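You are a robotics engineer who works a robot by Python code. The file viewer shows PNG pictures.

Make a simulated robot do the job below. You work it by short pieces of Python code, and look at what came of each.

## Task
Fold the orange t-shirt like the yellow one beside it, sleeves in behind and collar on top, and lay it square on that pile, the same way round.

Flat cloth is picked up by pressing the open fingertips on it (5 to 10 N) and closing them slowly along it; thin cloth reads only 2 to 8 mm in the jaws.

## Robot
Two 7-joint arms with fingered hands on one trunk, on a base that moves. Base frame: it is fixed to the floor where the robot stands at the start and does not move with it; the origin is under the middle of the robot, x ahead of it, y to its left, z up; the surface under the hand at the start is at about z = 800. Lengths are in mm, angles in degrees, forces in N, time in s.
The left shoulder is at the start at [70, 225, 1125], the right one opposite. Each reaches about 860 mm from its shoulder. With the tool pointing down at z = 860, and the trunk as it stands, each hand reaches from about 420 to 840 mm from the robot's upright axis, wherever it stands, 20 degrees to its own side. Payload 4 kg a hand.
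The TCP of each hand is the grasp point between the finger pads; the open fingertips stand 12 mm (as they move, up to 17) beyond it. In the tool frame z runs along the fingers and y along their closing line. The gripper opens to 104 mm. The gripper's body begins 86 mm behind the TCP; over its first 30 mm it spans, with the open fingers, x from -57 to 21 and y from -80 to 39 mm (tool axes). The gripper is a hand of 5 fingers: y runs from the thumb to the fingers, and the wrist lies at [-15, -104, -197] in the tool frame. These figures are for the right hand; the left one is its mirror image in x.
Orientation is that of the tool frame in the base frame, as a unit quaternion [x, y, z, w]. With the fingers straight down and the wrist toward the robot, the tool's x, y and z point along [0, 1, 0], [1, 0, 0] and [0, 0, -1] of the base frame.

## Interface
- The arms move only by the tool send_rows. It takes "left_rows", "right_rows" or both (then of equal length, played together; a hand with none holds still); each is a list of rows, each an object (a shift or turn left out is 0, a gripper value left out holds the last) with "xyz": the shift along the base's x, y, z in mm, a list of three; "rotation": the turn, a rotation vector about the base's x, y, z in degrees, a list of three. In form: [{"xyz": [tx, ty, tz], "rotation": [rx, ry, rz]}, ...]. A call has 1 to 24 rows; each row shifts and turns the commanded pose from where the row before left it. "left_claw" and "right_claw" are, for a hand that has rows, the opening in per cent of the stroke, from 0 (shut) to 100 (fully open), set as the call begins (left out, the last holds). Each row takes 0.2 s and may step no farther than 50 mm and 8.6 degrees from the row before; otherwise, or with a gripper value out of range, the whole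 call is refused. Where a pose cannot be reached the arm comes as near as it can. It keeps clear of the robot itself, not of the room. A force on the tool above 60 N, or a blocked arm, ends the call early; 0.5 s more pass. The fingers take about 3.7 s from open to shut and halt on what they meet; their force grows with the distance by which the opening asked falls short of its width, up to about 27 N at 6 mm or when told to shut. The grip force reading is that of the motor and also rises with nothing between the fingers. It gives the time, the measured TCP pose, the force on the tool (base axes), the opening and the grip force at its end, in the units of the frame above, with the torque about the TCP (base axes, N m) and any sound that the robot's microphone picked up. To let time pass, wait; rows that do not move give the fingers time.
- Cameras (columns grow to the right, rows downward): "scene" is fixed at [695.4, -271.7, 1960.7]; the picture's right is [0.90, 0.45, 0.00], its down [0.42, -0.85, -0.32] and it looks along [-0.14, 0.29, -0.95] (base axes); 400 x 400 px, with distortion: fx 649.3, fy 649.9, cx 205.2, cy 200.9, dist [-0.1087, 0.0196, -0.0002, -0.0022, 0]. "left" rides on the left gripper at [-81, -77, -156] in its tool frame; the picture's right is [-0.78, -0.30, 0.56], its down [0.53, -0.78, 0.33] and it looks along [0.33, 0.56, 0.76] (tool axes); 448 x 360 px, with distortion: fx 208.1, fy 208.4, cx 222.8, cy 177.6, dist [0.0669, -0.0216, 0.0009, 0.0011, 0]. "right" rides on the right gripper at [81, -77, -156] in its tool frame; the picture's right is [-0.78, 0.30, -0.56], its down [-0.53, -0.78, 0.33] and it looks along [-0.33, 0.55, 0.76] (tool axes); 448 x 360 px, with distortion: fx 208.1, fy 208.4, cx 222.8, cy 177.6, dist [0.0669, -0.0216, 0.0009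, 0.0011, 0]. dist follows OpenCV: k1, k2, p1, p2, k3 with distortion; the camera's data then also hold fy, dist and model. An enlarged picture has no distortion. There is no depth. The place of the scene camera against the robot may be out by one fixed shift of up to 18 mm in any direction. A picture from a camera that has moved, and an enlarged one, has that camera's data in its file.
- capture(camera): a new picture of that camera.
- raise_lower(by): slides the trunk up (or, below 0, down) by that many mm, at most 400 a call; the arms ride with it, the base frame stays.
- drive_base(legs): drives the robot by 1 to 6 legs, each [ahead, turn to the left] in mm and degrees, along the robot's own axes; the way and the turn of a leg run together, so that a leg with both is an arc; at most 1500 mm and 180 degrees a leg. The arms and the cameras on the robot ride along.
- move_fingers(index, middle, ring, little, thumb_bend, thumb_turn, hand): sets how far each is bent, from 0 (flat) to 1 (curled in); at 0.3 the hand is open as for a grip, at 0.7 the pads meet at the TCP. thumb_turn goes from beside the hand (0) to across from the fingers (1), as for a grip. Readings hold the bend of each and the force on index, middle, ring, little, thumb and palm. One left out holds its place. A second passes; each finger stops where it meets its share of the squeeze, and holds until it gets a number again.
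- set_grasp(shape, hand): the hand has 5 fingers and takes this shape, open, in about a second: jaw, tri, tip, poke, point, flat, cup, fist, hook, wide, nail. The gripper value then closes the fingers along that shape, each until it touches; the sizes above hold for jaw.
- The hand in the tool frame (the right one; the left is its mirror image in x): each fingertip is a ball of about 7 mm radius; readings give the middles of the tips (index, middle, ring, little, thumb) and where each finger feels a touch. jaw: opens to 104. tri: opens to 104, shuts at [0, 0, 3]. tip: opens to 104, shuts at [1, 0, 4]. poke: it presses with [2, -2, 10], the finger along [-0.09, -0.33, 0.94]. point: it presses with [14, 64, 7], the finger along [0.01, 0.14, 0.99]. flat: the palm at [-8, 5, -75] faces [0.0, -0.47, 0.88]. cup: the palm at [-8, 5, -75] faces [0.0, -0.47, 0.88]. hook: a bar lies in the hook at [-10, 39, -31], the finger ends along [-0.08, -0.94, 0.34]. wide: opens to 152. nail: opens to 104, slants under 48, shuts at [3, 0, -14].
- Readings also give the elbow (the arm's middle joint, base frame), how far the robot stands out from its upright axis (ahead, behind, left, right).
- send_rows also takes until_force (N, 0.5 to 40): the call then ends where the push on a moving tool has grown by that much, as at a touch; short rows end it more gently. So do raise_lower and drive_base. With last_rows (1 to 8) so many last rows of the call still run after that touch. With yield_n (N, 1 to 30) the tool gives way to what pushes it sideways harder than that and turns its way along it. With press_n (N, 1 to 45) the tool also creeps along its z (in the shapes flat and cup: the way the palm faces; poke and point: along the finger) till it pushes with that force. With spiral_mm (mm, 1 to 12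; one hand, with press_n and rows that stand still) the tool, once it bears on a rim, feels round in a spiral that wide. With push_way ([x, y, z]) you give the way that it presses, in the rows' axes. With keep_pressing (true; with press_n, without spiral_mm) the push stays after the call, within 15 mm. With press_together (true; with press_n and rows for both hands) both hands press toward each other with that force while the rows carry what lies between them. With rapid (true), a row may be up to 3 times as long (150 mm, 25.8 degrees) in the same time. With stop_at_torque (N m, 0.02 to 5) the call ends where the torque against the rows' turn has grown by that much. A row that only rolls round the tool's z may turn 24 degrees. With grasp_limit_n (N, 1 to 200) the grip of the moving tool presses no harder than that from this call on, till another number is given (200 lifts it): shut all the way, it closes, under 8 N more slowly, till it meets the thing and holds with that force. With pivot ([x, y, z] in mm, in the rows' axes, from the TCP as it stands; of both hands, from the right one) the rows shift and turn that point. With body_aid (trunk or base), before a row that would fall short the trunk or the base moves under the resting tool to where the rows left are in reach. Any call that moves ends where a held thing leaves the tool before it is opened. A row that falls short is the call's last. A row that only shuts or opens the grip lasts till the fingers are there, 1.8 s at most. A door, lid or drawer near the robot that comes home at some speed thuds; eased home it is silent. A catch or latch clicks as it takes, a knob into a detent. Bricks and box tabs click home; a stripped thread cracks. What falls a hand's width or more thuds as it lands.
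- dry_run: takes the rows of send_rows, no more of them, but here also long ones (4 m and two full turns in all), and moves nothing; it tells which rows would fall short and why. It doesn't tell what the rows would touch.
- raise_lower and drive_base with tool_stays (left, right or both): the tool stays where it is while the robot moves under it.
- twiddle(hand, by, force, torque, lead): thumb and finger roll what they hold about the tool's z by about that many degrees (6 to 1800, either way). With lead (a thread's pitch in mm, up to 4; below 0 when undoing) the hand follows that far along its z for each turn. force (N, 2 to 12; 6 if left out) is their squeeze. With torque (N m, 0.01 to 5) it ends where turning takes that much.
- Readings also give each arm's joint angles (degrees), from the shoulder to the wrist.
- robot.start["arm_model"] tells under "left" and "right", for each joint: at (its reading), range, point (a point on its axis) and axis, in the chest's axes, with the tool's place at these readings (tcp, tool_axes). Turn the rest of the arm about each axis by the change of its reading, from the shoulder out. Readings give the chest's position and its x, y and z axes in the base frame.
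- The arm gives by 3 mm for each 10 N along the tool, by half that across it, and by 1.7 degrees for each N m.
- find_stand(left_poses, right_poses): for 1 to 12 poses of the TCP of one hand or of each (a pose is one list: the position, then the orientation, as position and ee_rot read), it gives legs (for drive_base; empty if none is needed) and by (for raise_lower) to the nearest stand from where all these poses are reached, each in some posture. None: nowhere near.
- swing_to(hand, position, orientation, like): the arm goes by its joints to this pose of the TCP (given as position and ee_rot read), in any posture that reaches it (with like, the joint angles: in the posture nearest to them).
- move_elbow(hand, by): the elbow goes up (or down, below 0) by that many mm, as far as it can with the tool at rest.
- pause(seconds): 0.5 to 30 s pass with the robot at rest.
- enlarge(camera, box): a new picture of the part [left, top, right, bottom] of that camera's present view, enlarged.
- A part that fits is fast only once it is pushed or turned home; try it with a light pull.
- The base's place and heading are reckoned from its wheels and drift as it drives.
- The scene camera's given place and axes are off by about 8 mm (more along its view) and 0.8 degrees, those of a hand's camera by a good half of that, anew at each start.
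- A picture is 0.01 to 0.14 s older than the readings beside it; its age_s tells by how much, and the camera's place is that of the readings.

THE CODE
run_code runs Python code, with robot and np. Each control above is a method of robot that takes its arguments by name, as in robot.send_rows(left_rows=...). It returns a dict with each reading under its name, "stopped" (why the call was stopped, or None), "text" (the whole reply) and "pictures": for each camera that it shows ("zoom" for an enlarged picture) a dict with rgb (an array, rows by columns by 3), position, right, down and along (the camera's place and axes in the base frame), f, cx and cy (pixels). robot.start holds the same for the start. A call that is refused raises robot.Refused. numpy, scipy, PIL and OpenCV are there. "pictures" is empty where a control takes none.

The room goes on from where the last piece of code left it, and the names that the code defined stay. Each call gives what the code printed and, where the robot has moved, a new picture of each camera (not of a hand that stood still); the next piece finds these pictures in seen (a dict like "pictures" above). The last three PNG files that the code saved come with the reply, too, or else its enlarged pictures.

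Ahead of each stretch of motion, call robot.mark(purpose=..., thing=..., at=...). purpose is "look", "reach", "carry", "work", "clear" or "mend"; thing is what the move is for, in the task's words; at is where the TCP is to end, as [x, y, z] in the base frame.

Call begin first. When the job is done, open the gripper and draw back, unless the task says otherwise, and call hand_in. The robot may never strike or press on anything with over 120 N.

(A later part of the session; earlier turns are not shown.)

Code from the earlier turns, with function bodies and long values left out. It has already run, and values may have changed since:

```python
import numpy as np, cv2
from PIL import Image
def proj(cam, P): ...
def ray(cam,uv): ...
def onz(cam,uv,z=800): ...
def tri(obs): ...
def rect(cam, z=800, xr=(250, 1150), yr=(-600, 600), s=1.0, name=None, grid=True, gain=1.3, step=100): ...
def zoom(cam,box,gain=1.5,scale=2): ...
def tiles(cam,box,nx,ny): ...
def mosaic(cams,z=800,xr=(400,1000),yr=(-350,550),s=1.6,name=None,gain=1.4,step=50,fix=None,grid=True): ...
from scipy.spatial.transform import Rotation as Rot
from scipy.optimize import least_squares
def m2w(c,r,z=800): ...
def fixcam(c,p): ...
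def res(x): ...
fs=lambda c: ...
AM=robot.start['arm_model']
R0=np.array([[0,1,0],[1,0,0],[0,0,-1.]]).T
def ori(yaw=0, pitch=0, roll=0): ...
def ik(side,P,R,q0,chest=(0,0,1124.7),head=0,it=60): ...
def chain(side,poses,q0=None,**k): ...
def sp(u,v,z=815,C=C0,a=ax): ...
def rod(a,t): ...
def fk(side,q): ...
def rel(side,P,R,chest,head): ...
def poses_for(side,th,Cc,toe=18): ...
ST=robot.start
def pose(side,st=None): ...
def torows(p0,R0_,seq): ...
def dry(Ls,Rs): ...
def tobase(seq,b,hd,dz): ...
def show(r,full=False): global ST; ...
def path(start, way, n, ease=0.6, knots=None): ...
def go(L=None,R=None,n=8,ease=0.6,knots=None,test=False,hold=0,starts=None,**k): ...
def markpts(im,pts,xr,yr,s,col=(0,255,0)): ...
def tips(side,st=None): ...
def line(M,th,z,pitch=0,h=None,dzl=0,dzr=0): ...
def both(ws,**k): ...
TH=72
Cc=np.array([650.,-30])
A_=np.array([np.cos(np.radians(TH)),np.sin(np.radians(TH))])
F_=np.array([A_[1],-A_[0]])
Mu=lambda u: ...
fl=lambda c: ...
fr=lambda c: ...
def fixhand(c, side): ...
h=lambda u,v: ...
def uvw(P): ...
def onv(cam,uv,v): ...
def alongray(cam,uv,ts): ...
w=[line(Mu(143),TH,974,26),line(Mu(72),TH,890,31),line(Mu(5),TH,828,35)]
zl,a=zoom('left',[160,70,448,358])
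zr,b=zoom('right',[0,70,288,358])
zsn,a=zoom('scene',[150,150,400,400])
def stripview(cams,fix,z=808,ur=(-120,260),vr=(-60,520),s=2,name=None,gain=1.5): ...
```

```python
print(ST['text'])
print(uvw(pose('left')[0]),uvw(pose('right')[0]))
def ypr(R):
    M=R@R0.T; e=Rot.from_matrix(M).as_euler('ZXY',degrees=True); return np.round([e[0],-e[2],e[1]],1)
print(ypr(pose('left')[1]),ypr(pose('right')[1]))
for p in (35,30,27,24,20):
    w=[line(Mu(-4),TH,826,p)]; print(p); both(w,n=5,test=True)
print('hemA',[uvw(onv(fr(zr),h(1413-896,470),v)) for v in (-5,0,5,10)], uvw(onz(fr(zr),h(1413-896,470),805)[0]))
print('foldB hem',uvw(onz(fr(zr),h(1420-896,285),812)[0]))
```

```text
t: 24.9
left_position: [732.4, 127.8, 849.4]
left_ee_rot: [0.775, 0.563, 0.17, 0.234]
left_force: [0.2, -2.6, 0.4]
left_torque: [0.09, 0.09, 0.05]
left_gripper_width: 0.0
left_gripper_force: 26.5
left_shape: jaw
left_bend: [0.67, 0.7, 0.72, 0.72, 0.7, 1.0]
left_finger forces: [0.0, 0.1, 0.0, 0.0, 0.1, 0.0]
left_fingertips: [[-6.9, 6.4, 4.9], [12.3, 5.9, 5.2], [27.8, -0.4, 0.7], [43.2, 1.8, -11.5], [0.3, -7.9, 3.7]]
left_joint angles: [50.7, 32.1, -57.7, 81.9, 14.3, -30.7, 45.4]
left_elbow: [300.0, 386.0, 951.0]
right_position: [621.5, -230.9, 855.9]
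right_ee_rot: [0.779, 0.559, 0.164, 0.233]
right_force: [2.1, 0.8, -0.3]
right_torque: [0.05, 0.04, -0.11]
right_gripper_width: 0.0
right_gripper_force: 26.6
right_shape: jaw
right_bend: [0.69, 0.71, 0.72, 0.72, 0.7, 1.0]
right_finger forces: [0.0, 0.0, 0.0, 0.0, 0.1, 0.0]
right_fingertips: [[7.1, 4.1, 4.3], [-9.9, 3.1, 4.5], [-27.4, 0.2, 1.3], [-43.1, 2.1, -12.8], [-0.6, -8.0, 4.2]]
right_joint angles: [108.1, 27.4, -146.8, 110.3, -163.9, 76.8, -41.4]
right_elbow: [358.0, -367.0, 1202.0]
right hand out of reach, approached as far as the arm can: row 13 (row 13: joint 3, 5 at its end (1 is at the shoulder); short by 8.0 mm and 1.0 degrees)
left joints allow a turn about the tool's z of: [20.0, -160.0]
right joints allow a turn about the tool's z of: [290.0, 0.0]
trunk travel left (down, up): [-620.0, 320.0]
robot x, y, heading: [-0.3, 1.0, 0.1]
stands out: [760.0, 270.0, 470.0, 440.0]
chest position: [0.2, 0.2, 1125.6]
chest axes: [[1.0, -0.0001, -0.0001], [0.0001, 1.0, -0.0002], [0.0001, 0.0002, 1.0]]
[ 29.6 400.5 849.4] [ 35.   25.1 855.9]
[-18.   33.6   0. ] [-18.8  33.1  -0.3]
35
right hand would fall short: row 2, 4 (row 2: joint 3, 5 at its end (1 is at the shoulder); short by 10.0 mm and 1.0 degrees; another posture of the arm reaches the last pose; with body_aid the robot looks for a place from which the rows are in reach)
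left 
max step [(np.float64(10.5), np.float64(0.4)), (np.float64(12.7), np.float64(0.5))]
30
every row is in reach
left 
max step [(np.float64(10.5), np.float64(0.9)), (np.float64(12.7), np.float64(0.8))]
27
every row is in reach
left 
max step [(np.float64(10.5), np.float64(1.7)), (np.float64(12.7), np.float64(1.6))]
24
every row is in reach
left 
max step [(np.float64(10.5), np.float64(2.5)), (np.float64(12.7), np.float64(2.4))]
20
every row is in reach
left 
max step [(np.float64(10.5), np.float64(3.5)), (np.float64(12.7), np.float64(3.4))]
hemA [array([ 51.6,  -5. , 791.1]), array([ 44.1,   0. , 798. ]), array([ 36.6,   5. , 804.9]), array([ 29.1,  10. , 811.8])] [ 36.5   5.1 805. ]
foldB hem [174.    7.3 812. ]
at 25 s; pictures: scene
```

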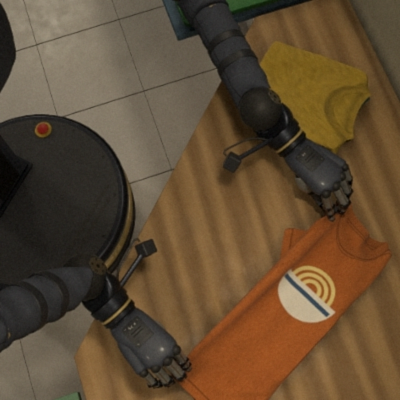

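```python
def safe(w,n,**k):
    t=both(w,n=n,test=True,**{a:b for a,b in k.items() if a in('ease','knots')})
    if 'every row is in reach' in t['text']: return both(w,n=n,**k)
    print('NOT MOVED')
w=[line(Mu(12),TH,845,31,dzr=2),line(Mu(-4),TH,825,29)]
r=safe(w,6,hold=2)
zl,a=zoom('left',[160,70,448,358]); zr,b=zoom('right',[0,70,288,358]); Image.fromarray(np.hstack([a,b])).save('a.png')
zsn,a=zoom('scene',[150,150,400,400])
stripview([zsn],fs,name='c.png',z=810);
print(uvw(pose('left')[0]),uvw(pose('right')[0]))
```

```text
every row is in reach
left 
max step [(np.float64(9.0), np.float64(1.1)), (np.float64(10.4), np.float64(1.0))]
t 26.8 stopped None
  left [700.1, 137.5, 824.6] F [1.5, -0.4, 0.0] w 0.0 g 26.6 ff [0.1, 0.0, 0.0, 0.1, 0.1, 0.1] q [48, 36, -59, 87, 17, -34, 45]
  right [584.3, -220.1, 825.4] F [2.0, -0.5, -0.5] w 0.0 g 27.3 ff [0.1, 0.0, 0.0, 0.1, 0.0, 0.0] q [105, 28, -147, 115, -164, 79, -40]
[ -4.1 399.8 824.6] [ -3.7  23.9 825.4]
at 27 s; pictures: scene, right, left, a.png, c.png
```

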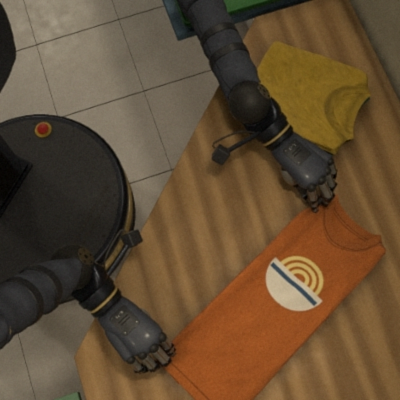

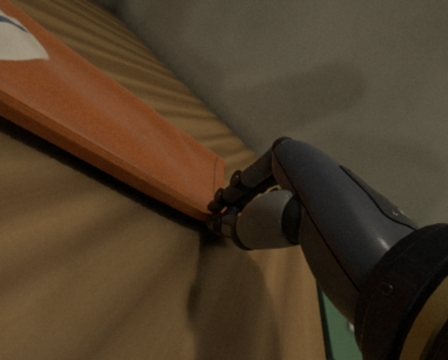

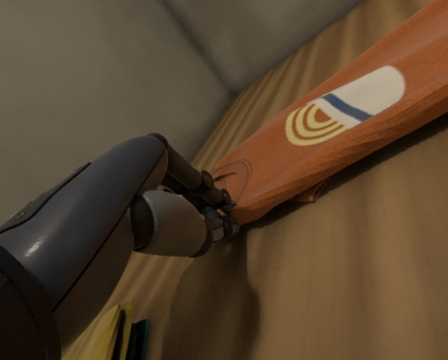

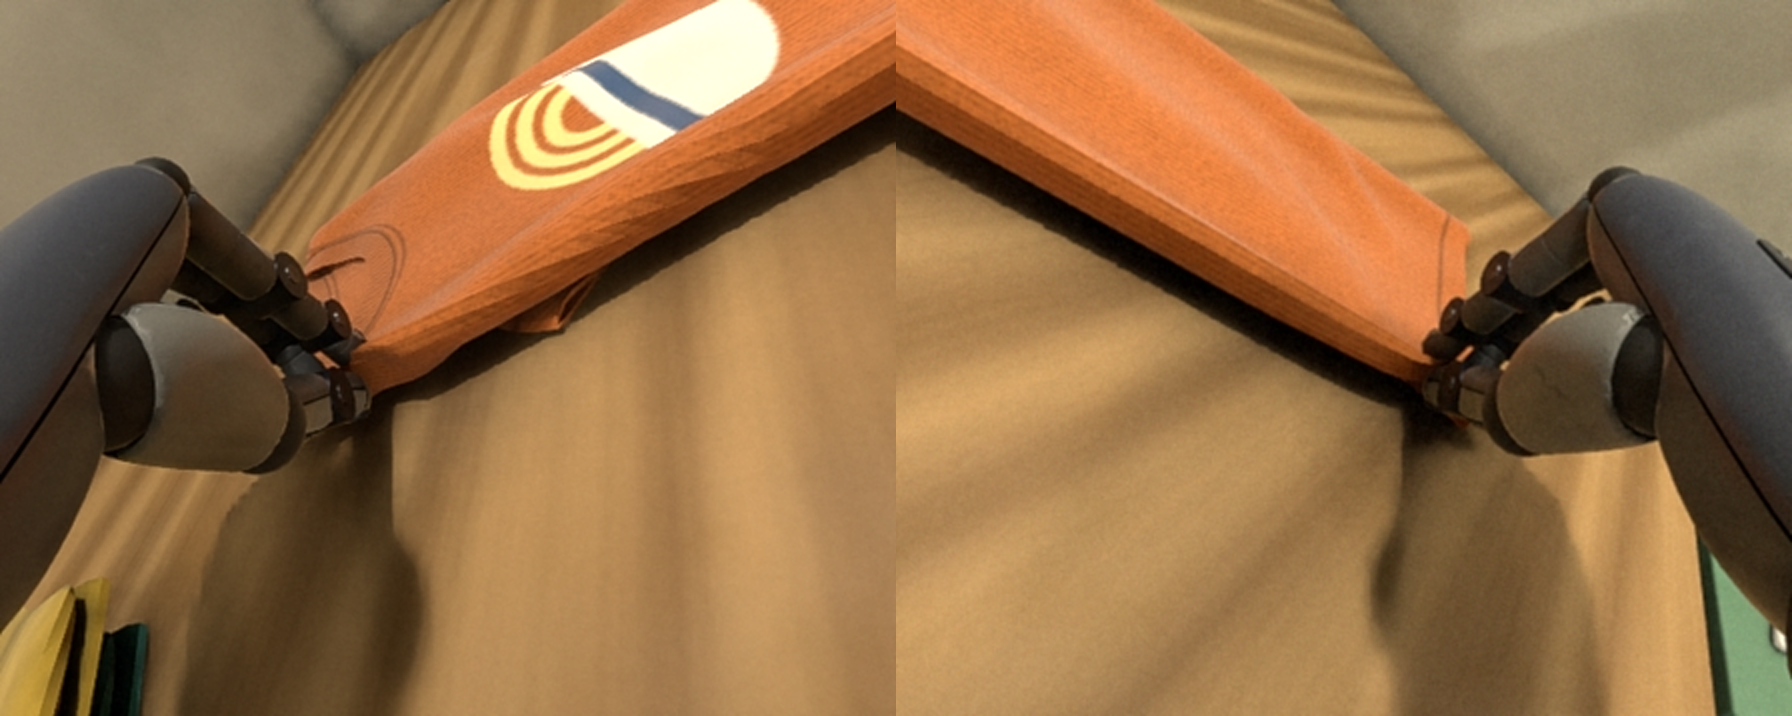

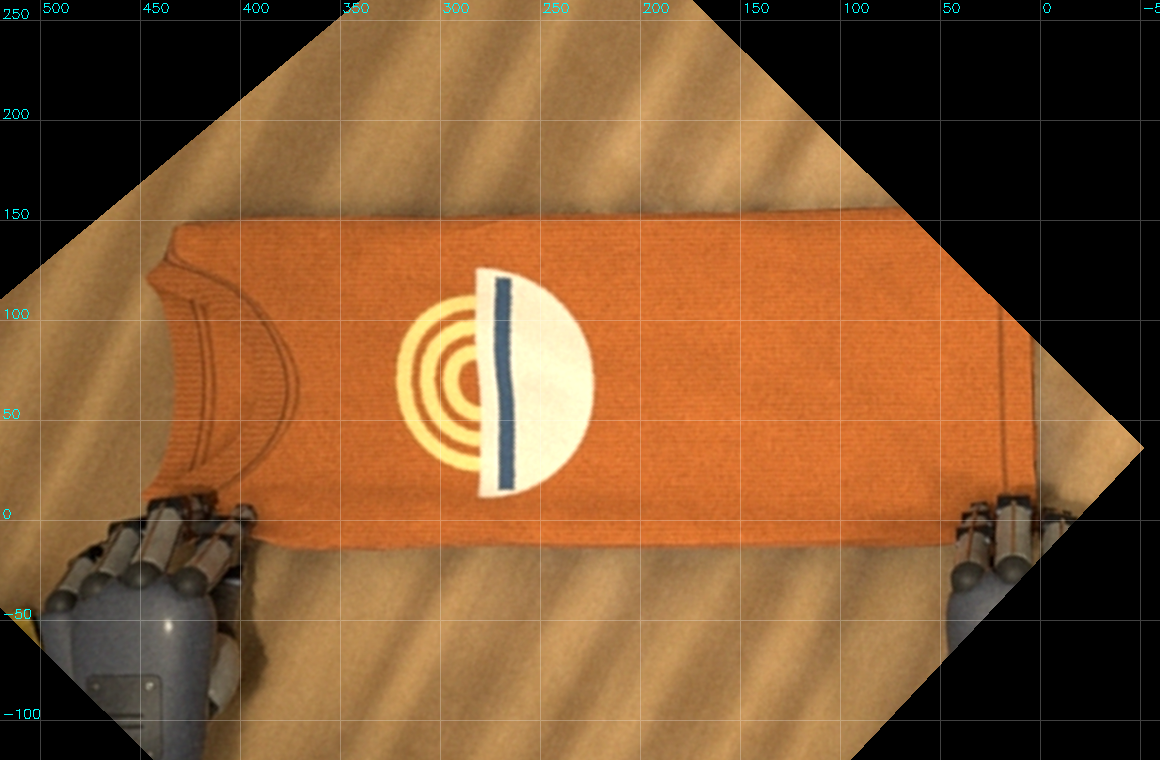

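```python
w=[line(Mu(-16),TH,822,27)]
r=safe(w,3,hold=1)
zl,a=zoom('left',[160,70,448,358]); zr,b=zoom('right',[0,70,288,358]); Image.fromarray(np.hstack([a,b])).save('a.png')
zsn,a=zoom('scene',[150,150,400,400])
stripview([zsn],fs,name='c.png',z=810);
print(uvw(pose('left')[0]),uvw(pose('right')[0]))
```

```text
every row is in reach
left 
max step [(np.float64(5.1), np.float64(0.9)), (np.float64(5.4), np.float64(0.9))]
t 28.0 stopped None
  left [688.9, 141.1, 821.9] F [2.0, -1.0, 0.0] w 0.0 g 26.9 ff [0.0, 0.0, 0.1, 0.0, 0.0, 0.0] q [48, 37, -60, 89, 19, -37, 44]
  right [572.9, -218.2, 821.4] F [1.6, 0.8, -0.6] w 0.0 g 26.8 ff [0.0, 0.1, 0.0, 0.0, 0.0, 0.0] q [104, 30, -145, 116, -164, 79, -41]
[-15.9 399.7 821.9] [-15.2  22.2 821.4]
at 28 s; pictures: scene, right, left, a.png, c.png
```

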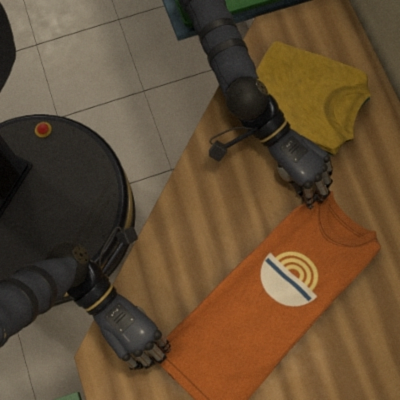

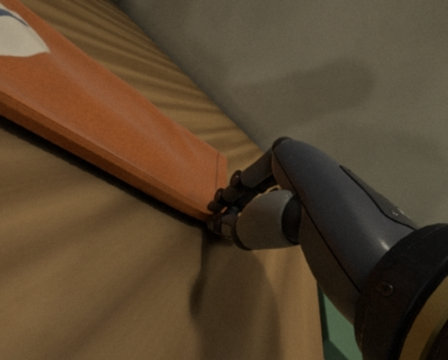

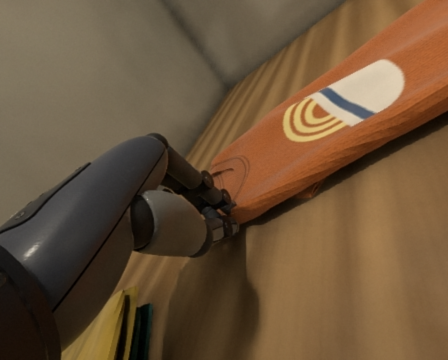

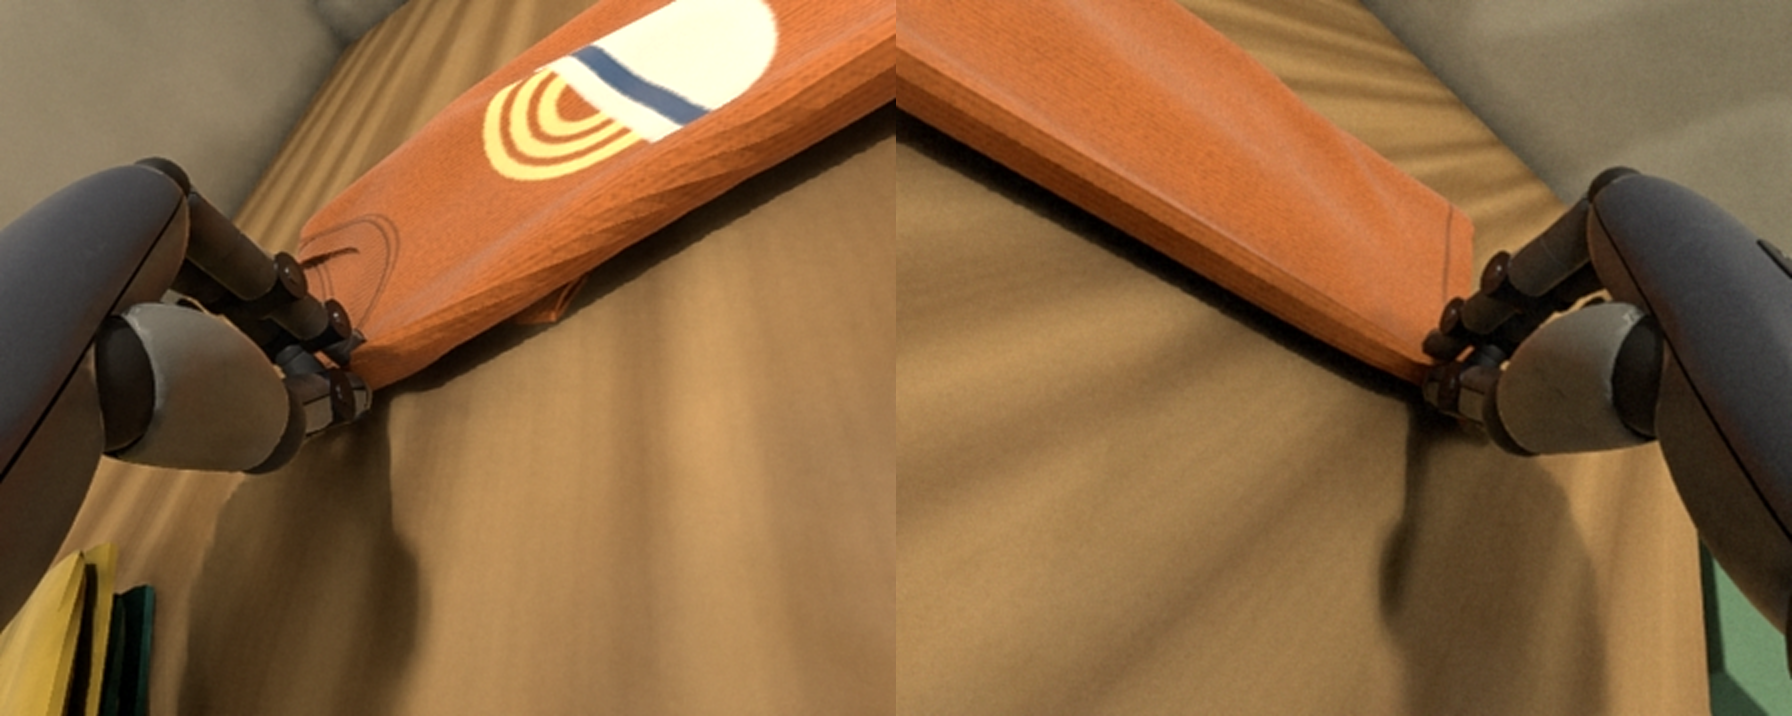

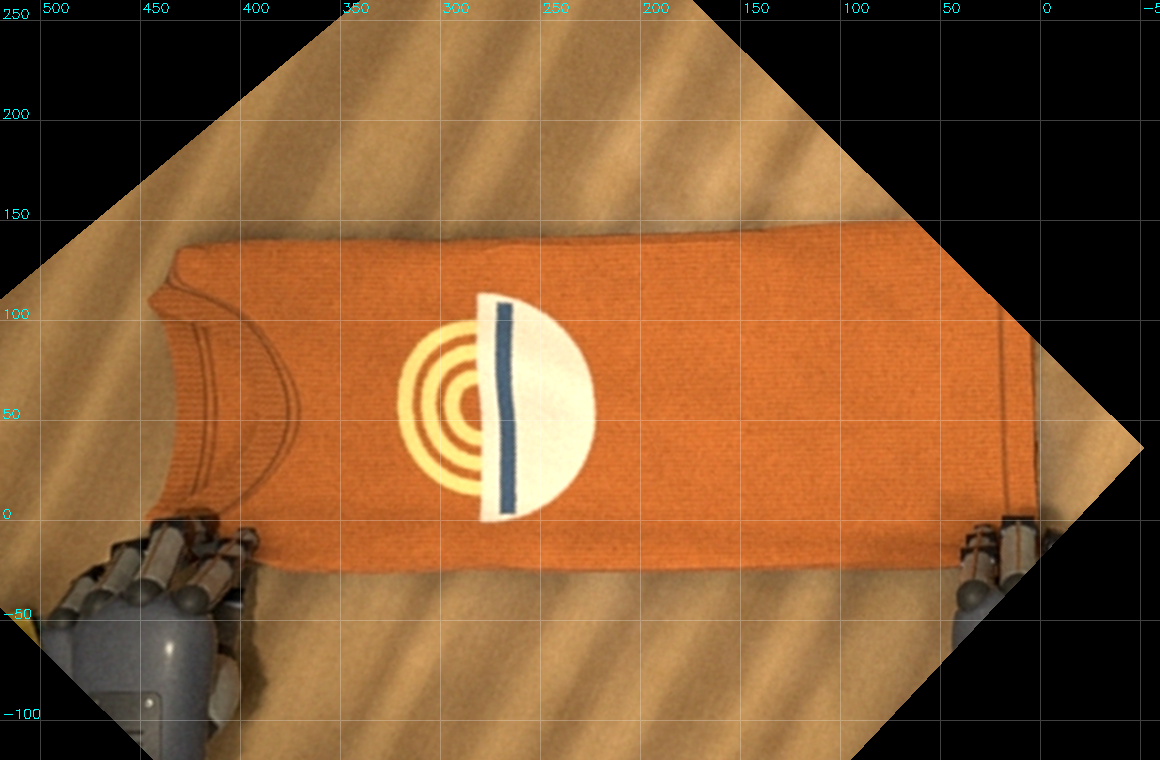

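```python
robot.mark(purpose='clear',thing='orange t-shirt',at=[float(v) for v in line(Mu(-60),TH,900)[0][0]])
w1=[line(Mu(-18),TH,826,26)]
w2=[line(Mu(-42),TH,852,23),line(Mu(-55),TH,915,10)]
t=both(w1+w2,n=8,test=True)
if 'every row' in t['text']:
    both(w1,n=5,left_claw=32,right_claw=32)
    r=both(w2,n=6,left_claw=40,right_claw=40)
    zl,a=zoom('left',[160,70,448,358]); zr,b=zoom('right',[0,70,288,358]); Image.fromarray(np.hstack([a,b])).save('a.png')
    zsn,a=zoom('scene',[150,150,400,400])
    stripview([zsn],fs,name='c.png',z=810);
```

```text
every row is in reach
left 
max step [(np.float64(16.8), np.float64(3.2)), (np.float64(17.5), np.float64(3.2))]
t 29.6 stopped None
  left [687.4, 142.2, 825.4] F [0.6, 1.1, -1.0] w 34.1 g 0.0 ff [0.1, 0.0, 0.1, 0.0, 0.0, 0.0] q [49, 38, -60, 90, 20, -38, 44]
  right [570.0, -216.8, 826.3] F [0.1, 0.0, -1.0] w 34.6 g 0.0 ff [0.0, 0.1, 0.1, 0.1, 0.0, 0.0] q [103, 34, -140, 117, -164, 80, -47]
t 31.1 stopped None
  left [651.9, 153.4, 915.9] F [-1.7, -0.4, -1.8] w 40.8 g 0.2 ff [0.0, 0.1, 0.0, 0.1, 0.0, 0.0] q [66, 40, -61, 96, 48, -64, 34]
  right [535.2, -204.6, 914.6] F [1.7, -1.0, -0.6] w 41.2 g 0.1 ff [0.0, 0.0, 0.1, 0.1, 0.0, 0.1] q [114, 44, -126, 124, -134, 74, -71]
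at 31 s; pictures: scene, right, left, a.png, c.png
```

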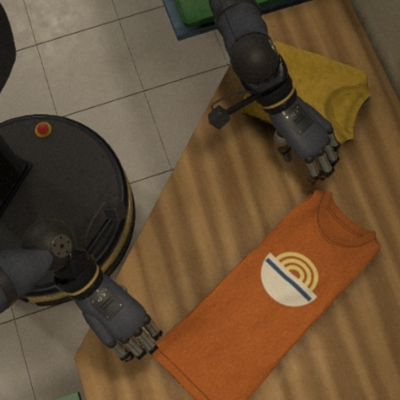

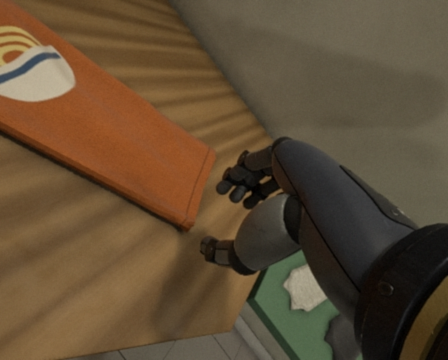

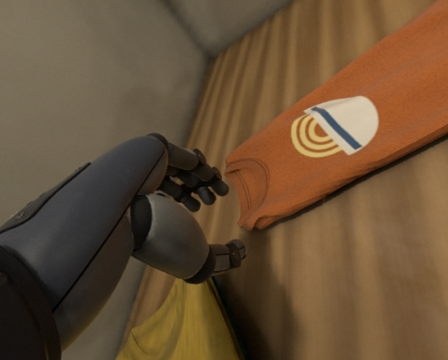

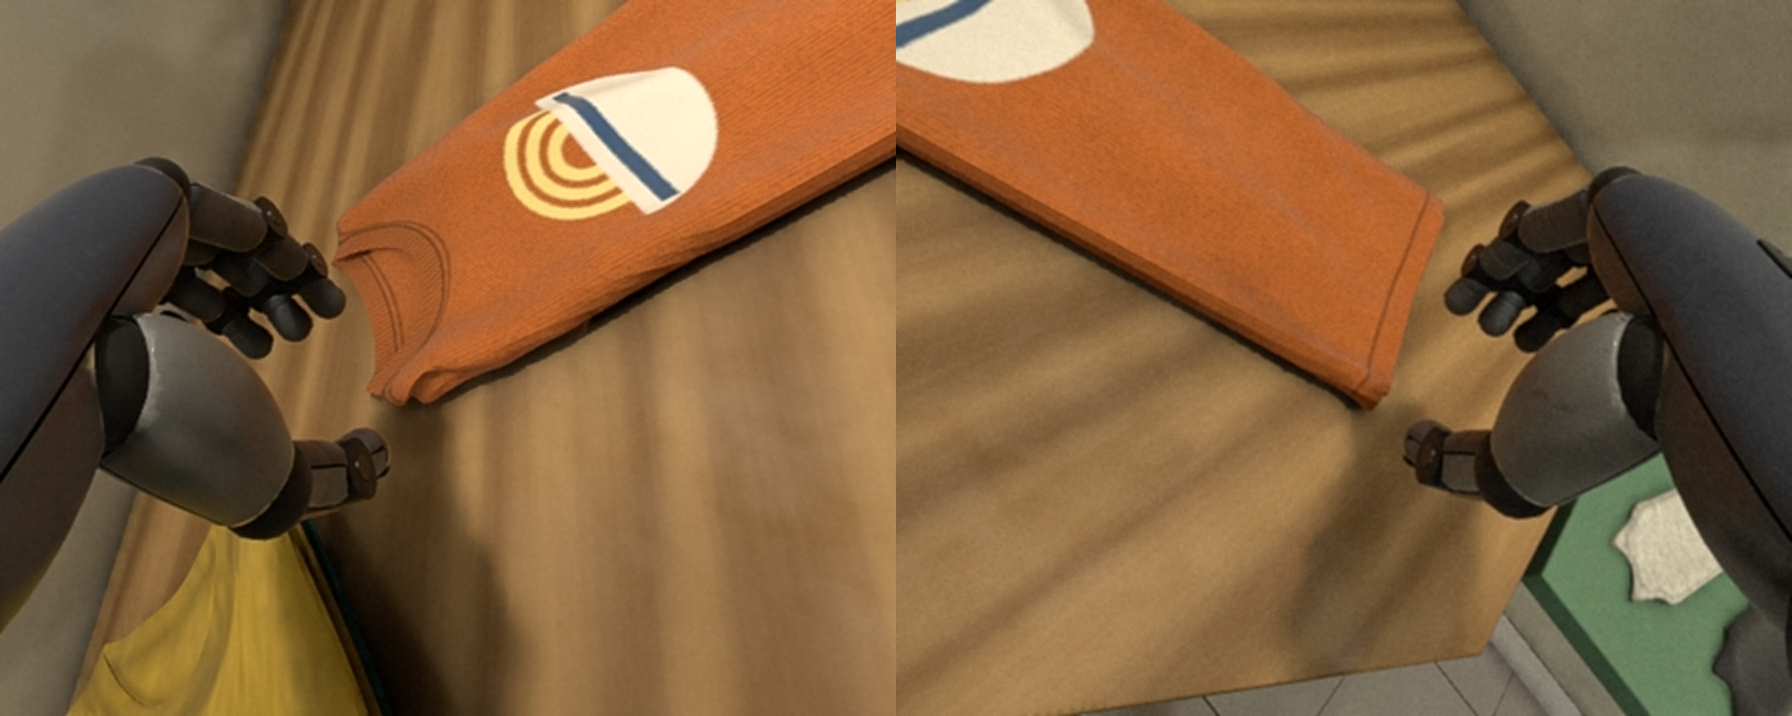

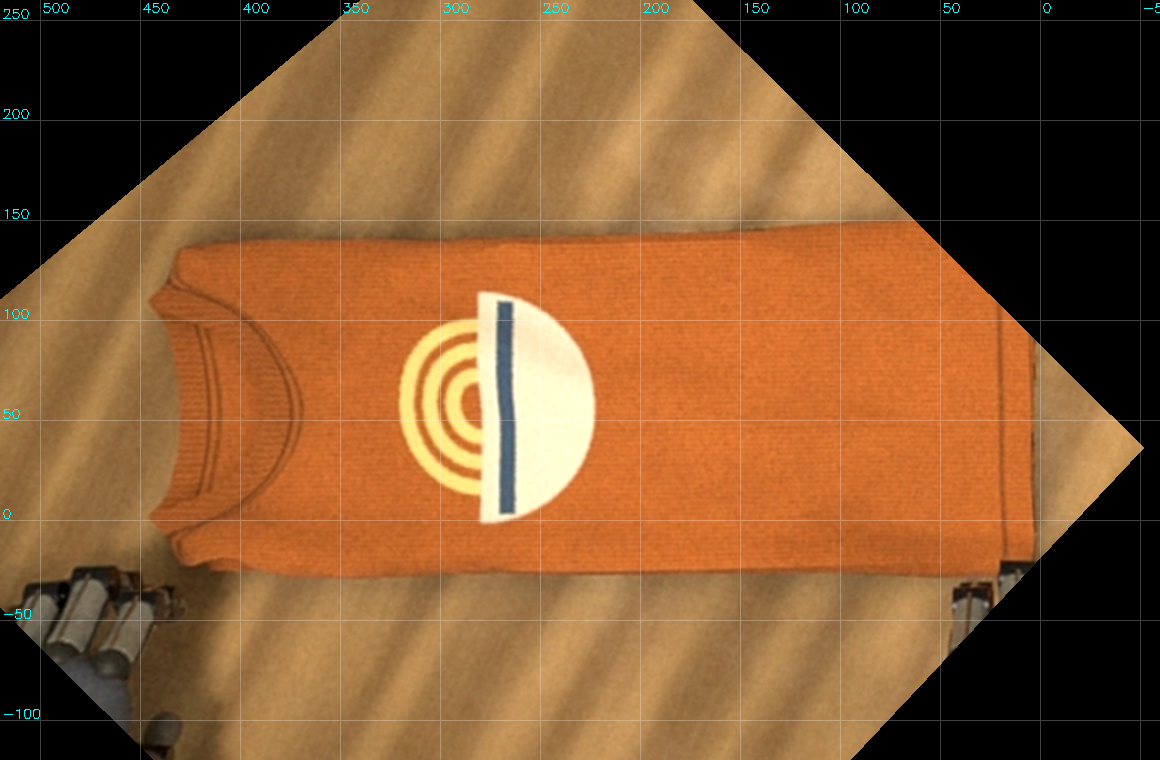

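```python
zl2,a=zoom('left',[280,70,420,183]); zr2,b=zoom('right',[0,10,140,123]); Image.fromarray(np.hstack([a,b])).save('a.png')
zl3,a=zoom('left',[215,150,335,246]); zr3,b=zoom('right',[120,135,240,231]); Image.fromarray(np.hstack([a,b])).save('b.png')
zs2,a=zoom('scene',[240,220,350,330]); Image.fromarray(a).save('c.png')
S3=dict(seen)
```

```text
at 31 s; pictures: a.png, b.png, c.png
```

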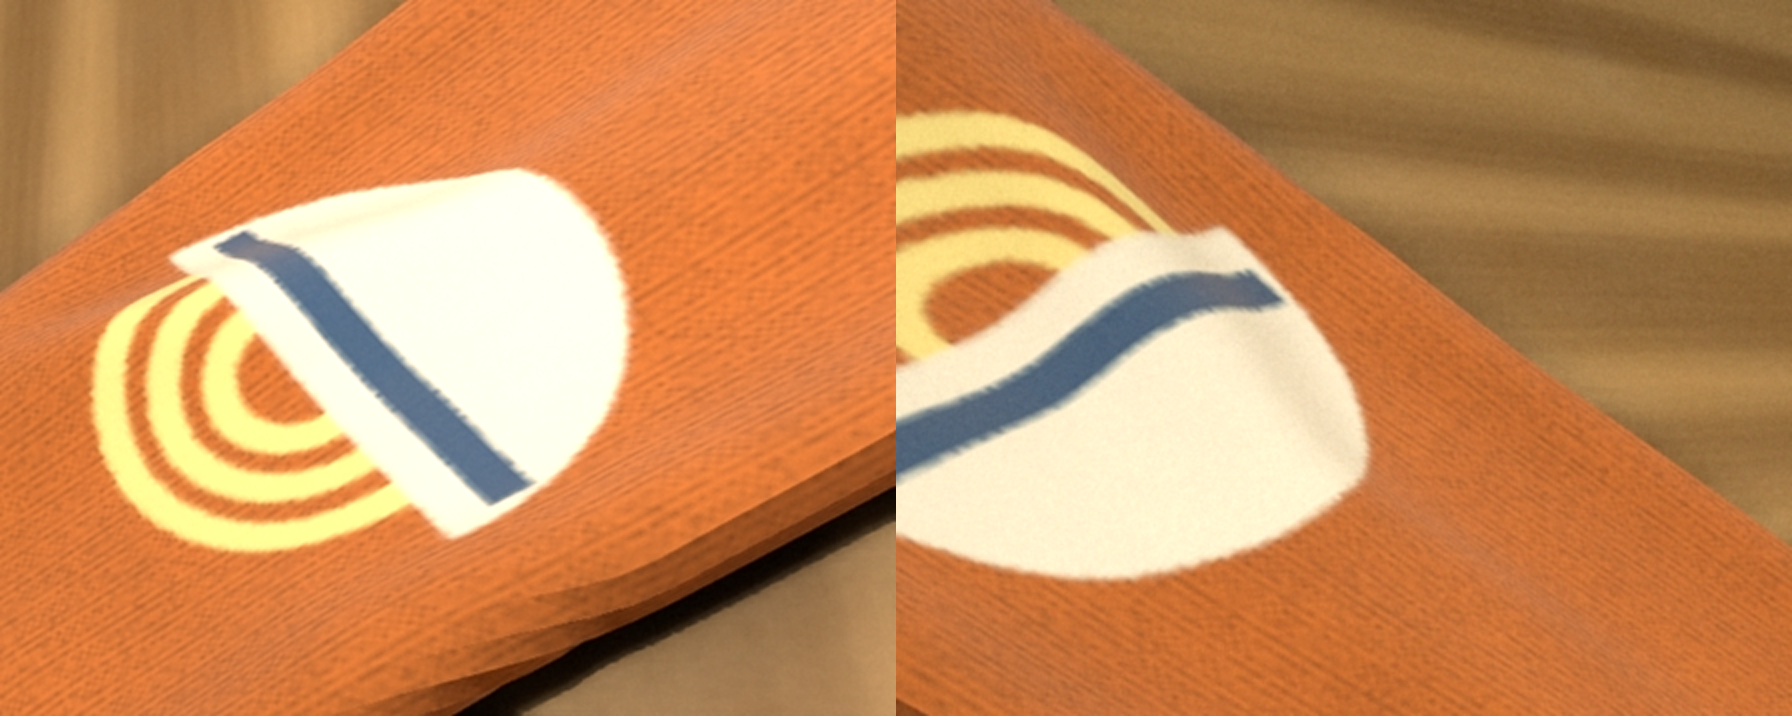

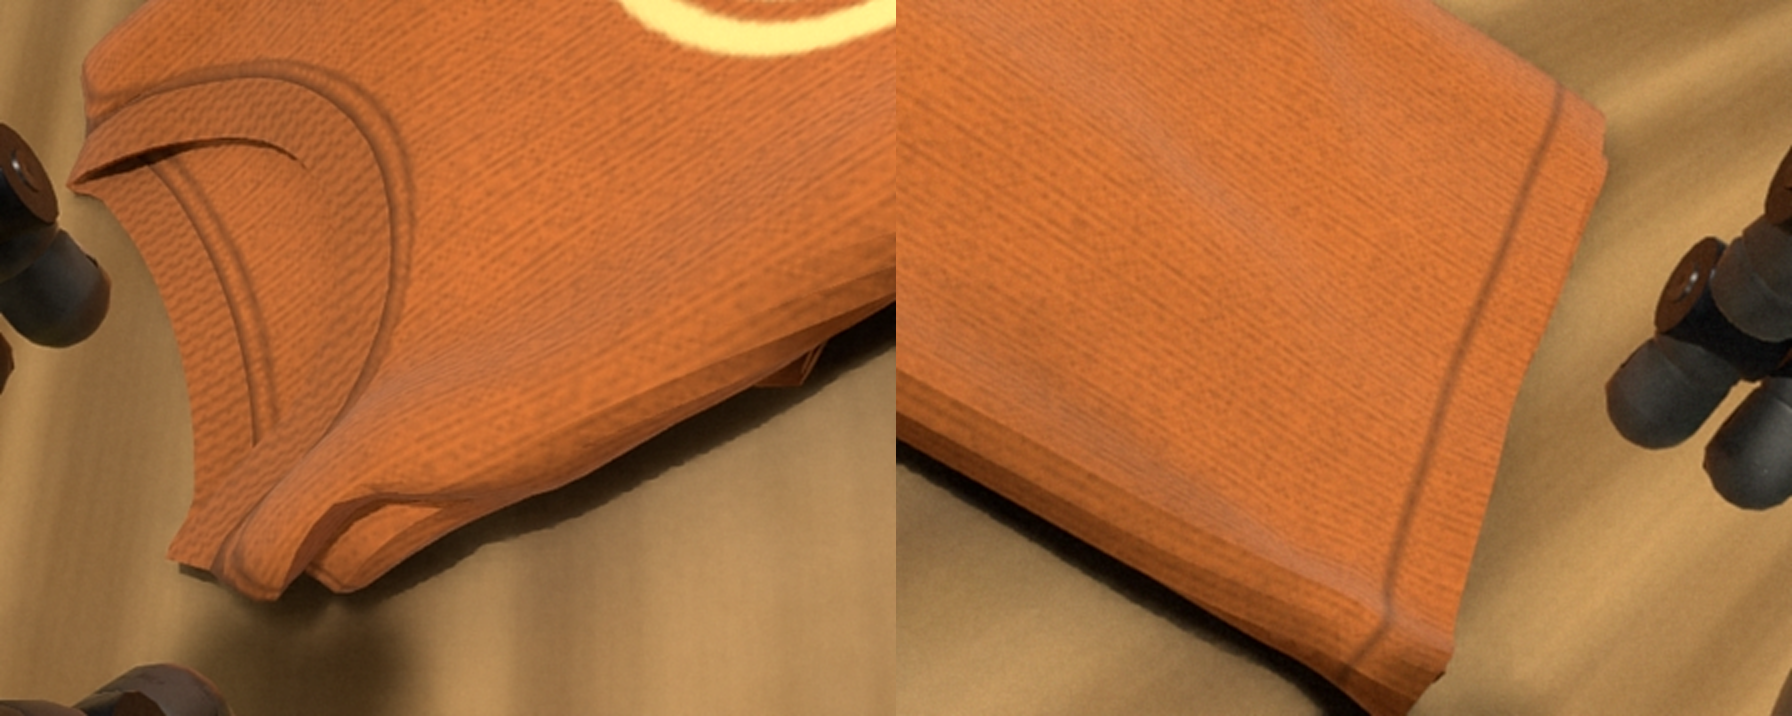

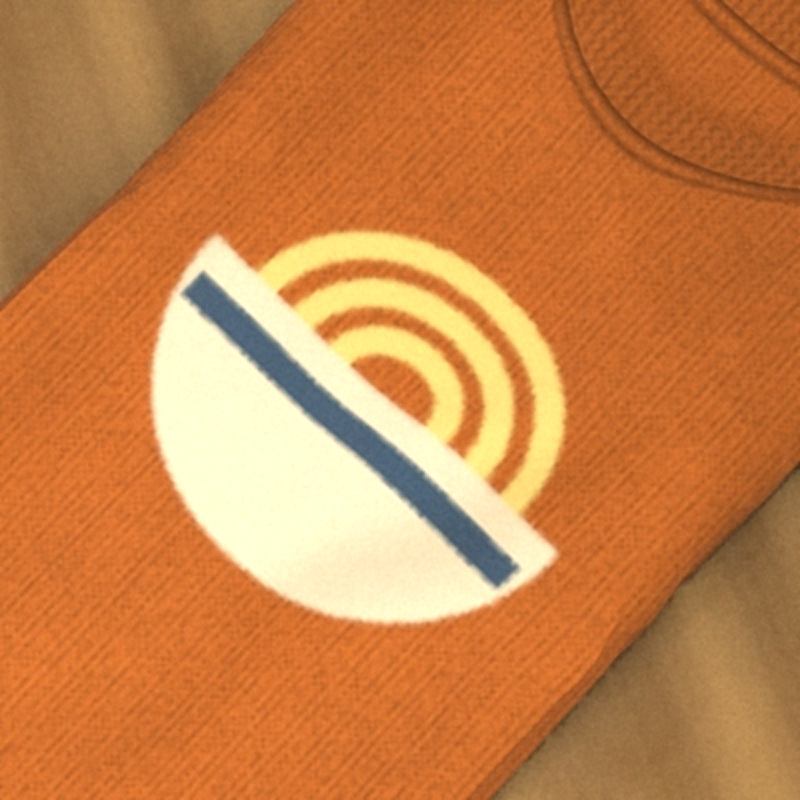

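```python
def pair(M,th,z,h,pitch=0,toe=0,roll=0):
    # hands side by side across the strip, strip's axis (toward the collar) at angle th
    l=np.array([-np.sin(np.radians(th)),np.cos(np.radians(th))]); M=np.array(M,float)[:2]
    tl,tr=(toe,toe) if np.isscalar(toe) else toe; rl,rr=(roll,roll) if np.isscalar(roll) else roll
    return (np.r_[M+h*l,z],ori(th-tl,pitch,-rl)),(np.r_[M-h*l,z],ori(th+tr,pitch,rr))
def camsep(pp):
    a=pp[0][0]+pp[0][1]@np.array([-81,-77,-156]); b=pp[1][0]+pp[1][1]@np.array([81,-77,-156]); return np.linalg.norm(a-b)
for toe,roll in [(0,8),(0,10),(0,12),(0,14),(0,16),(0,18),(6,10),(6,12),(6,14),(10,10),(10,12)]:
    p0=pair((620,-30),0,900,130,0,toe,roll); pp=pair((620,-30),0,900,66,0,toe,roll)
    r=robot.dry_run(left_rows=torows(*pose('left'),[p0[0],pp[0]]),right_rows=torows(*pose('right'),[p0[1],pp[1]]))
    print(toe,roll,round(camsep(pp)),r['text'].split('left fingertips')[0][:230].strip())
```

```text
0 8 15 every row is in reach
0 10 27 every row is in reach
0 12 38 every row is in reach
0 14 50 every row is in reach
0 16 62 every row is in reach
0 18 74 every row is in reach
6 10 43 every row is in reach
6 12 55 every row is in reach
6 14 67 every row is in reach
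10 10 55 every row is in reach
10 12 67 every row is in reach
at 31 s; pictures: scene
```

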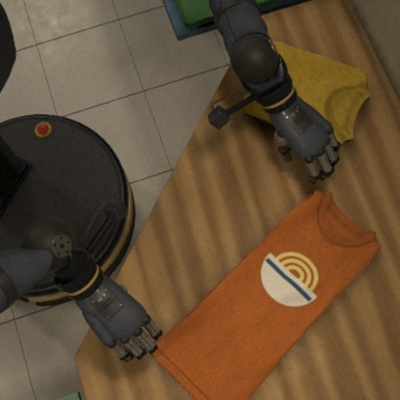

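```python
MID=Cc+58*F_+(218-225)*A_; print(MID)
def ik_sw(side,P,R,q0,sw,chest,head):
    # solve with the elbow at a given swivel (0 = straight out to the side, + = up)
    H=rod([0,0,1],np.radians(head)); Pc=H.T@(np.array(P)-chest); Rc=H.T@R; m=AM[side]; S=m['P'][1]
    def f(q):
        p,r,pts,_=fk(side,q); n=pts[5]-S; n/=np.linalg.norm(n); out=np.cross([0,0,1],n); out/=np.linalg.norm(out); up=np.cross(n,out); out*=(1 if side=='left' else -1)
        e=pts[3]-S; return np.r_[(p-Pc)/5,np.degrees(Rot.from_matrix(Rc@r.T).as_rotvec()),np.degrees(np.arctan2(e@up,e@out))-sw]
    s=least_squares(f,q0); _,_,pts,_=fk(side,s.x); return s.x,s.cost,H@pts[3]+chest,H@pts[5]+chest
BASE=(109,10); HD=10
seq=[('mid',pair(MID,72,814,67,-1.5,8,11),0),('midup',pair(MID,72,1054,67,-1.5,8,11),240),('half',pair((690,140),38,1075,67,8,8,11),240),('pile',pair((690,339),3,1065,67,15,8,11),240),('end',pair((500,328),3,852,67,28,8,11),240)]
for j,side in enumerate(('left','right')):
    for sw in (-20,0,25):
        q=np.array([70,20,-70,70,20,-80,70.]) if side=='left' else np.array([80,30,-80,50,40,-70,20.])
        for nm,pp,dz in seq:
            q,c,el,wr=ik_sw(side,*pp[j],q,sw,np.array([*BASE,1124.7+dz]),HD); print(side,sw,nm,q.round().astype(int),round(c,2),'elb',el.round().astype(int),'wr',wr.round().astype(int))
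        print()
```

```text
[702.99815898 -54.58038129]
left -20 mid [  68  -15  -86   70   34 -110  135] 0.0 elb [ 444  193 1008] wr [ 548 -100 1007]
left -20 midup [  68  -15  -86   70   34 -110  135] 0.0 elb [ 444  193 1248] wr [ 548 -100 1247]
left -20 half [ 59  31 -75 111  19 -90  96] 0.0 elb [ 361  441 1220] wr [ 511  170 1250]
left -20 pile [ 41  55 -44  91  63 -39  15] 0.0 elb [ 234  525 1220] wr [ 539  465 1223]
left -20 end [-19  40 -11  91 125  -9 -81] 0.0 elb [  41  438 1116] wr [316 450 972]

left 0 mid [  79  -15 -100   70   53 -102  144] 0.0 elb [ 460  192 1064] wr [ 548 -100 1007]
left 0 midup [  79  -15 -100   70   53 -102  144] 0.0 elb [ 460  192 1304] wr [ 548 -100 1247]
left 0 half [ 78  32 -97 111  29 -83 111] 0.0 elb [ 389  451 1303] wr [ 511  170 1250]
left 0 pile [ 63  61 -78  91  66 -26  27] 0.0 elb [ 247  547 1290] wr [ 539  465 1223]
left 0 end [ -11   53  -31   91 -121  -10  178] 0.0 elb [  70  492 1157] wr [316 450 972]

left 25 mid [  93  -20 -117   70   74  -89  150] 0.0 elb [ 461  171 1133] wr [ 548 -100 1007]
left 25 midup [  93  -20 -117   70   74  -89  150] 0.0 elb [ 461  171 1373] wr [ 548 -100 1247]
left 25 half [  99   26 -123  111   39  -71  129] 0.0 elb [ 415  422 1404] wr [ 511  170 1250]
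left 25 pile [  97   57 -126   91   56  -10   56] 0.0 elb [ 280  542 1376] wr [ 539  465 1223]
left 25 end [ 14  64 -71  91 -90 -28 163] 0.0 elb [ 134  535 1209] wr [316 449 972]

right -20 mid [ 68  31 -65  50 103 -76 -56] 0.0 elb [ 515 -301 1025] wr [ 802 -182 1007]
right -20 midup [ 68  31 -65  50 103 -76 -56] 0.0 elb [ 515 -301 1265] wr [ 802 -182 1247]
right -20 half [ 63  30 -69  85  63 -48  20] 0.0 elb [ 505 -300 1237] wr [ 676  -41 1250]
right -20 pile [ 66  -3 -84  73  15 -70  89] 0.0 elb [ 506 -109 1234] wr [ 553  198 1223]
right -20 end [  42  -13 -117   64  -18  -82  128] 0.0 elb [ 404  -73 1123] wr [329 188 972]

right 0 mid [ 78  32 -88  50 122 -68 -59] 0.0 elb [ 523 -308 1064] wr [ 802 -182 1007]
right 0 midup [ 78  32 -88  50 122 -68 -59] 0.0 elb [ 523 -308 1304] wr [ 802 -182 1247]
right 0 half [ 78  32 -92  85  72 -35  28] 0.0 elb [ 524 -306 1304] wr [ 676  -41 1250]
right 0 pile [  78   -4 -100   73   26  -66  101] 0.0 elb [ 524 -104 1291] wr [ 553  198 1223]
right 0 end [  51  -19 -131   64   -2  -84  139] 0.0 elb [ 423  -41 1160] wr [329 188 972]

right 25 mid [  89   30 -117   50  148  -60  -67] 0.0 elb [ 533 -297 1113] wr [ 802 -182 1007]
right 25 midup [  89   30 -117   50  148  -60  -67] 0.0 elb [ 533 -297 1353] wr [ 802 -182 1247]
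right 25 half [  96   27 -121   85   82  -18   36] 0.0 elb [ 536 -282 1387] wr [ 676  -41 1250]
right 25 pile [  91   -8 -119   73   39  -58  115] 0.0 elb [ 525  -79 1361] wr [ 553  198 1223]
right 25 end [  60  -29 -149   64   17  -82  152] 0.0 elb [ 421    7 1207] wr [329 188 972]
at 31 s; pictures: none, as the robot has not moved
```

```python
def margin(side,q):
    rg=np.array(AM[side]['range']); m=np.minimum(q-rg[:,0],rg[:,1]-q); m[3]=min(q[3]-20,144-q[3]); return m.min(),m.argmin()+1
def best(side,pp,q0,chest,hd):
    out=[]
    for sw in (-40,-20,0,20):
        q,c,el,wr=ik_sw(side,*pp,q0,sw,chest,hd)
        if c<0.01: out.append((round(margin(side,q)[0]),int(margin(side,q)[1]),sw))
    return max(out) if out else None
Q={'lm':[79,-15,-100,70,53,-102,144],'rm':[78,32,-88,50,122,-68,-59],'rp':[78,-4,-100,73,26,-66,101],'re':[51,-19,-131,64,-2,-84,139],'le':[20,50,-50,91,60,-10,10]}
for d,hd in [(100,10),(130,0),(130,5),(130,10),(150,5),(110,15)]:
    b=np.array([d*np.cos(np.radians(hd/2)),d*np.sin(np.radians(hd/2))]); ch=lambda dz:np.r_[b,1124.7+dz]
    m=pair(MID,72,814,67,-1.5,8,11); e=pair((500,328),3,852,67,26,8,11); p=pair((690,339),3,1065,67,15,8,11)
    print(d,hd,'Lmid',best('left',m[0],Q['lm'],ch(0),hd),'Rmid',best('right',m[1],Q['rm'],ch(0),hd),[(dz,'Rp',best('right',p[1],Q['rp'],ch(dz),hd),'Re',best('right',e[1],Q['re'],ch(dz),hd)) for dz in (120,240)])
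```

```text
100 10 Lmid (7, 2, 0) Rmid (25, 4, 0) [(120, 'Rp', (21, 2, 0), 'Re', (18, 2, -40)), (240, 'Rp', (19, 2, 0), 'Re', (14, 2, -40))]
130 0 Lmid (11, 7, 20) Rmid (20, 5, 20) [(120, 'Rp', (6, 2, 0), 'Re', (7, 2, -40)), (240, 'Rp', (5, 2, -20), 'Re', (4, 2, -40))]
130 5 Lmid (12, 2, 20) Rmid (31, 6, -40) [(120, 'Rp', (14, 2, 0), 'Re', (12, 2, -40)), (240, 'Rp', (13, 2, -20), 'Re', (9, 2, -40))]
130 10 Lmid (8, 2, 0) Rmid (39, 4, 0) [(120, 'Rp', (21, 2, 0), 'Re', (17, 2, -40)), (240, 'Rp', (20, 2, 0), 'Re', (14, 2, -40))]
150 5 Lmid (11, 7, 20) Rmid (40, 4, 0) [(120, 'Rp', (14, 2, 0), 'Re', (11, 2, -40)), (240, 'Rp', (13, 2, -20), 'Re', (8, 2, -40))]
110 15 Lmid (1, 2, -20) Rmid (38, 4, 0) [(120, 'Rp', (29, 2, 0), 'Re', (21, 6, -40)), (240, 'Rp', (27, 2, 0), 'Re', (19, 2, -40))]
at 31 s; pictures: none, as the robot has not moved
```

```python
pm=pair(MID,72,880,67,-1.5,8,11)
robot.mark(purpose='reach',thing='orange t-shirt, middle of the folded strip',at=[float(v) for v in pair(MID,72,815,67)[1][0]])
r=show(robot.drive_base(legs=[[120,8]],tool_stays='left')); print(r['text'])
ch=np.array(r['chest position']); hd=r['robot x, y, heading'][2]
q0=np.array(r['right_joint angles'])
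q1,c,el,wr=ik_sw('right',*pm[1],Q['rm'],0,ch,hd); print(q1.round(),c)
H=rod([0,0,1],np.radians(hd))
for t in np.linspace(0,1,9):
    p,R,pts,_=fk('right',q0+(q1-q0)*t); p=H@p+ch; R=H@R
    print(round(t,2),'tcp',p.round(),'cam',(p+R@[86,-85,-167]).round(),'wr',(H@pts[5]+ch).round(),'elb',(H@pts[3]+ch).round())
```

```text
t 34.4 stopped None
  left [652.2, 152.9, 915.4] F [-0.1, 1.7, -0.5] w 40.8 g 0.1 ff [0.0, 0.0, 0.0, 0.0, 0.0, 0.0] q [63, 39, -64, 116, 42, -72, 45]
  right [679.5, -120.7, 915.0] F [1.6, -0.4, 0.3] w 41.2 g 0.1 ff [0.0, 0.1, 0.0, 0.1, 0.1, 0.0] q [114, 44, -125, 124, -134, 75, -71]
t: 34.4
left_position: [652.2, 152.9, 915.4]
left_ee_rot: [0.805, 0.586, 0.052, 0.068]
left_force: [-0.1, 1.7, -0.5]
left_torque: [-0.34, 0.06, -0.13]
left_gripper_width: 40.8
left_gripper_force: 0.1
left_shape: jaw
left_bend: [0.54, 0.54, 0.54, 0.54, 0.55, 1.0]
left_finger forces: [0.0, 0.0, 0.0, 0.0, 0.0, 0.0]
left_fingertips: [[-6.3, 28.9, 3.7], [11.1, 28.8, 4.5], [28.0, 27.4, 0.9], [42.5, 29.0, -12.6], [-0.1, -28.5, 3.3]]
left_joint angles: [62.7, 38.8, -63.7, 116.5, 41.8, -72.3, 45.0]
left_elbow: [371.0, 465.0, 1010.0]
right_position: [679.5, -120.7, 915.0]
right_ee_rot: [0.762, 0.642, 0.054, 0.066]
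right_force: [1.6, -0.4, 0.3]
right_torque: [0.06, 0.26, 0.03]
right_gripper_width: 41.2
right_gripper_force: 0.1
right_shape: jaw
right_bend: [0.54, 0.54, 0.54, 0.55, 0.55, 1.0]
right_finger forces: [0.0, 0.1, 0.0, 0.1, 0.1, 0.0]
right_fingertips: [[6.3, 28.1, 4.1], [-11.1, 28.5, 2.9], [-27.3, 28.6, -0.1], [-43.2, 30.4, -12.4], [0.5, -29.5, 3.2]]
right_joint angles: [114.3, 44.3, -125.4, 124.1, -134.2, 74.6, -71.3]
right_elbow: [480.0, -390.0, 1217.0]
trunk travel left (down, up): [-620.0, 320.0]
robot x, y, heading: [118.2, 6.2, 8.0]
stands out: [610.0, 270.0, 490.0, 520.0]
chest position: [120.8, 7.3, 1125.3]
chest axes: [[0.9901, 0.1403, -0.0002], [-0.1403, 0.9901, 0.0003], [0.0003, -0.0003, 1.0]]
[ 85.  33. -89.  56. 122. -71. -52.] 1.9888387384068325e-24
0.0 tcp [ 679. -121.  915.] cam [ 583.  -17. 1065.] wr [ 542. -113. 1092.] elb [ 480. -390. 1217.]
0.12 tcp [629. -42. 887.] cam [ 632.  -12. 1090.] wr [ 582. -106. 1096.] elb [ 489. -382. 1205.]
0.25 tcp [626.  53. 940.] cam [ 698.  -31. 1114.] wr [ 620. -104. 1100.] elb [ 498. -374. 1192.]
0.38 tcp [ 701.  102. 1032.] cam [ 760.  -79. 1111.] wr [ 657. -105. 1103.] elb [ 506. -366. 1178.]
0.5 tcp [ 824.   69. 1089.] cam [ 792. -134. 1074.] wr [ 692. -111. 1105.] elb [ 512. -358. 1164.]
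0.62 tcp [ 921.  -24. 1063.] cam [ 779. -168. 1025.] wr [ 724. -122. 1104.] elb [ 518. -350. 1148.]
0.75 tcp [ 934. -104.  971.] cam [ 739. -166.  997.] wr [ 754. -137. 1099.] elb [ 522. -342. 1132.]
0.88 tcp [ 865. -119.  886.] cam [ 705. -147. 1013.] wr [ 780. -158. 1089.] elb [ 526. -334. 1116.]
1.0 tcp [767. -75. 880.] cam [ 701. -146. 1062.] wr [ 802. -182. 1073.] elb [ 528. -327. 1098.]
at 34 s; pictures: scene, right
```

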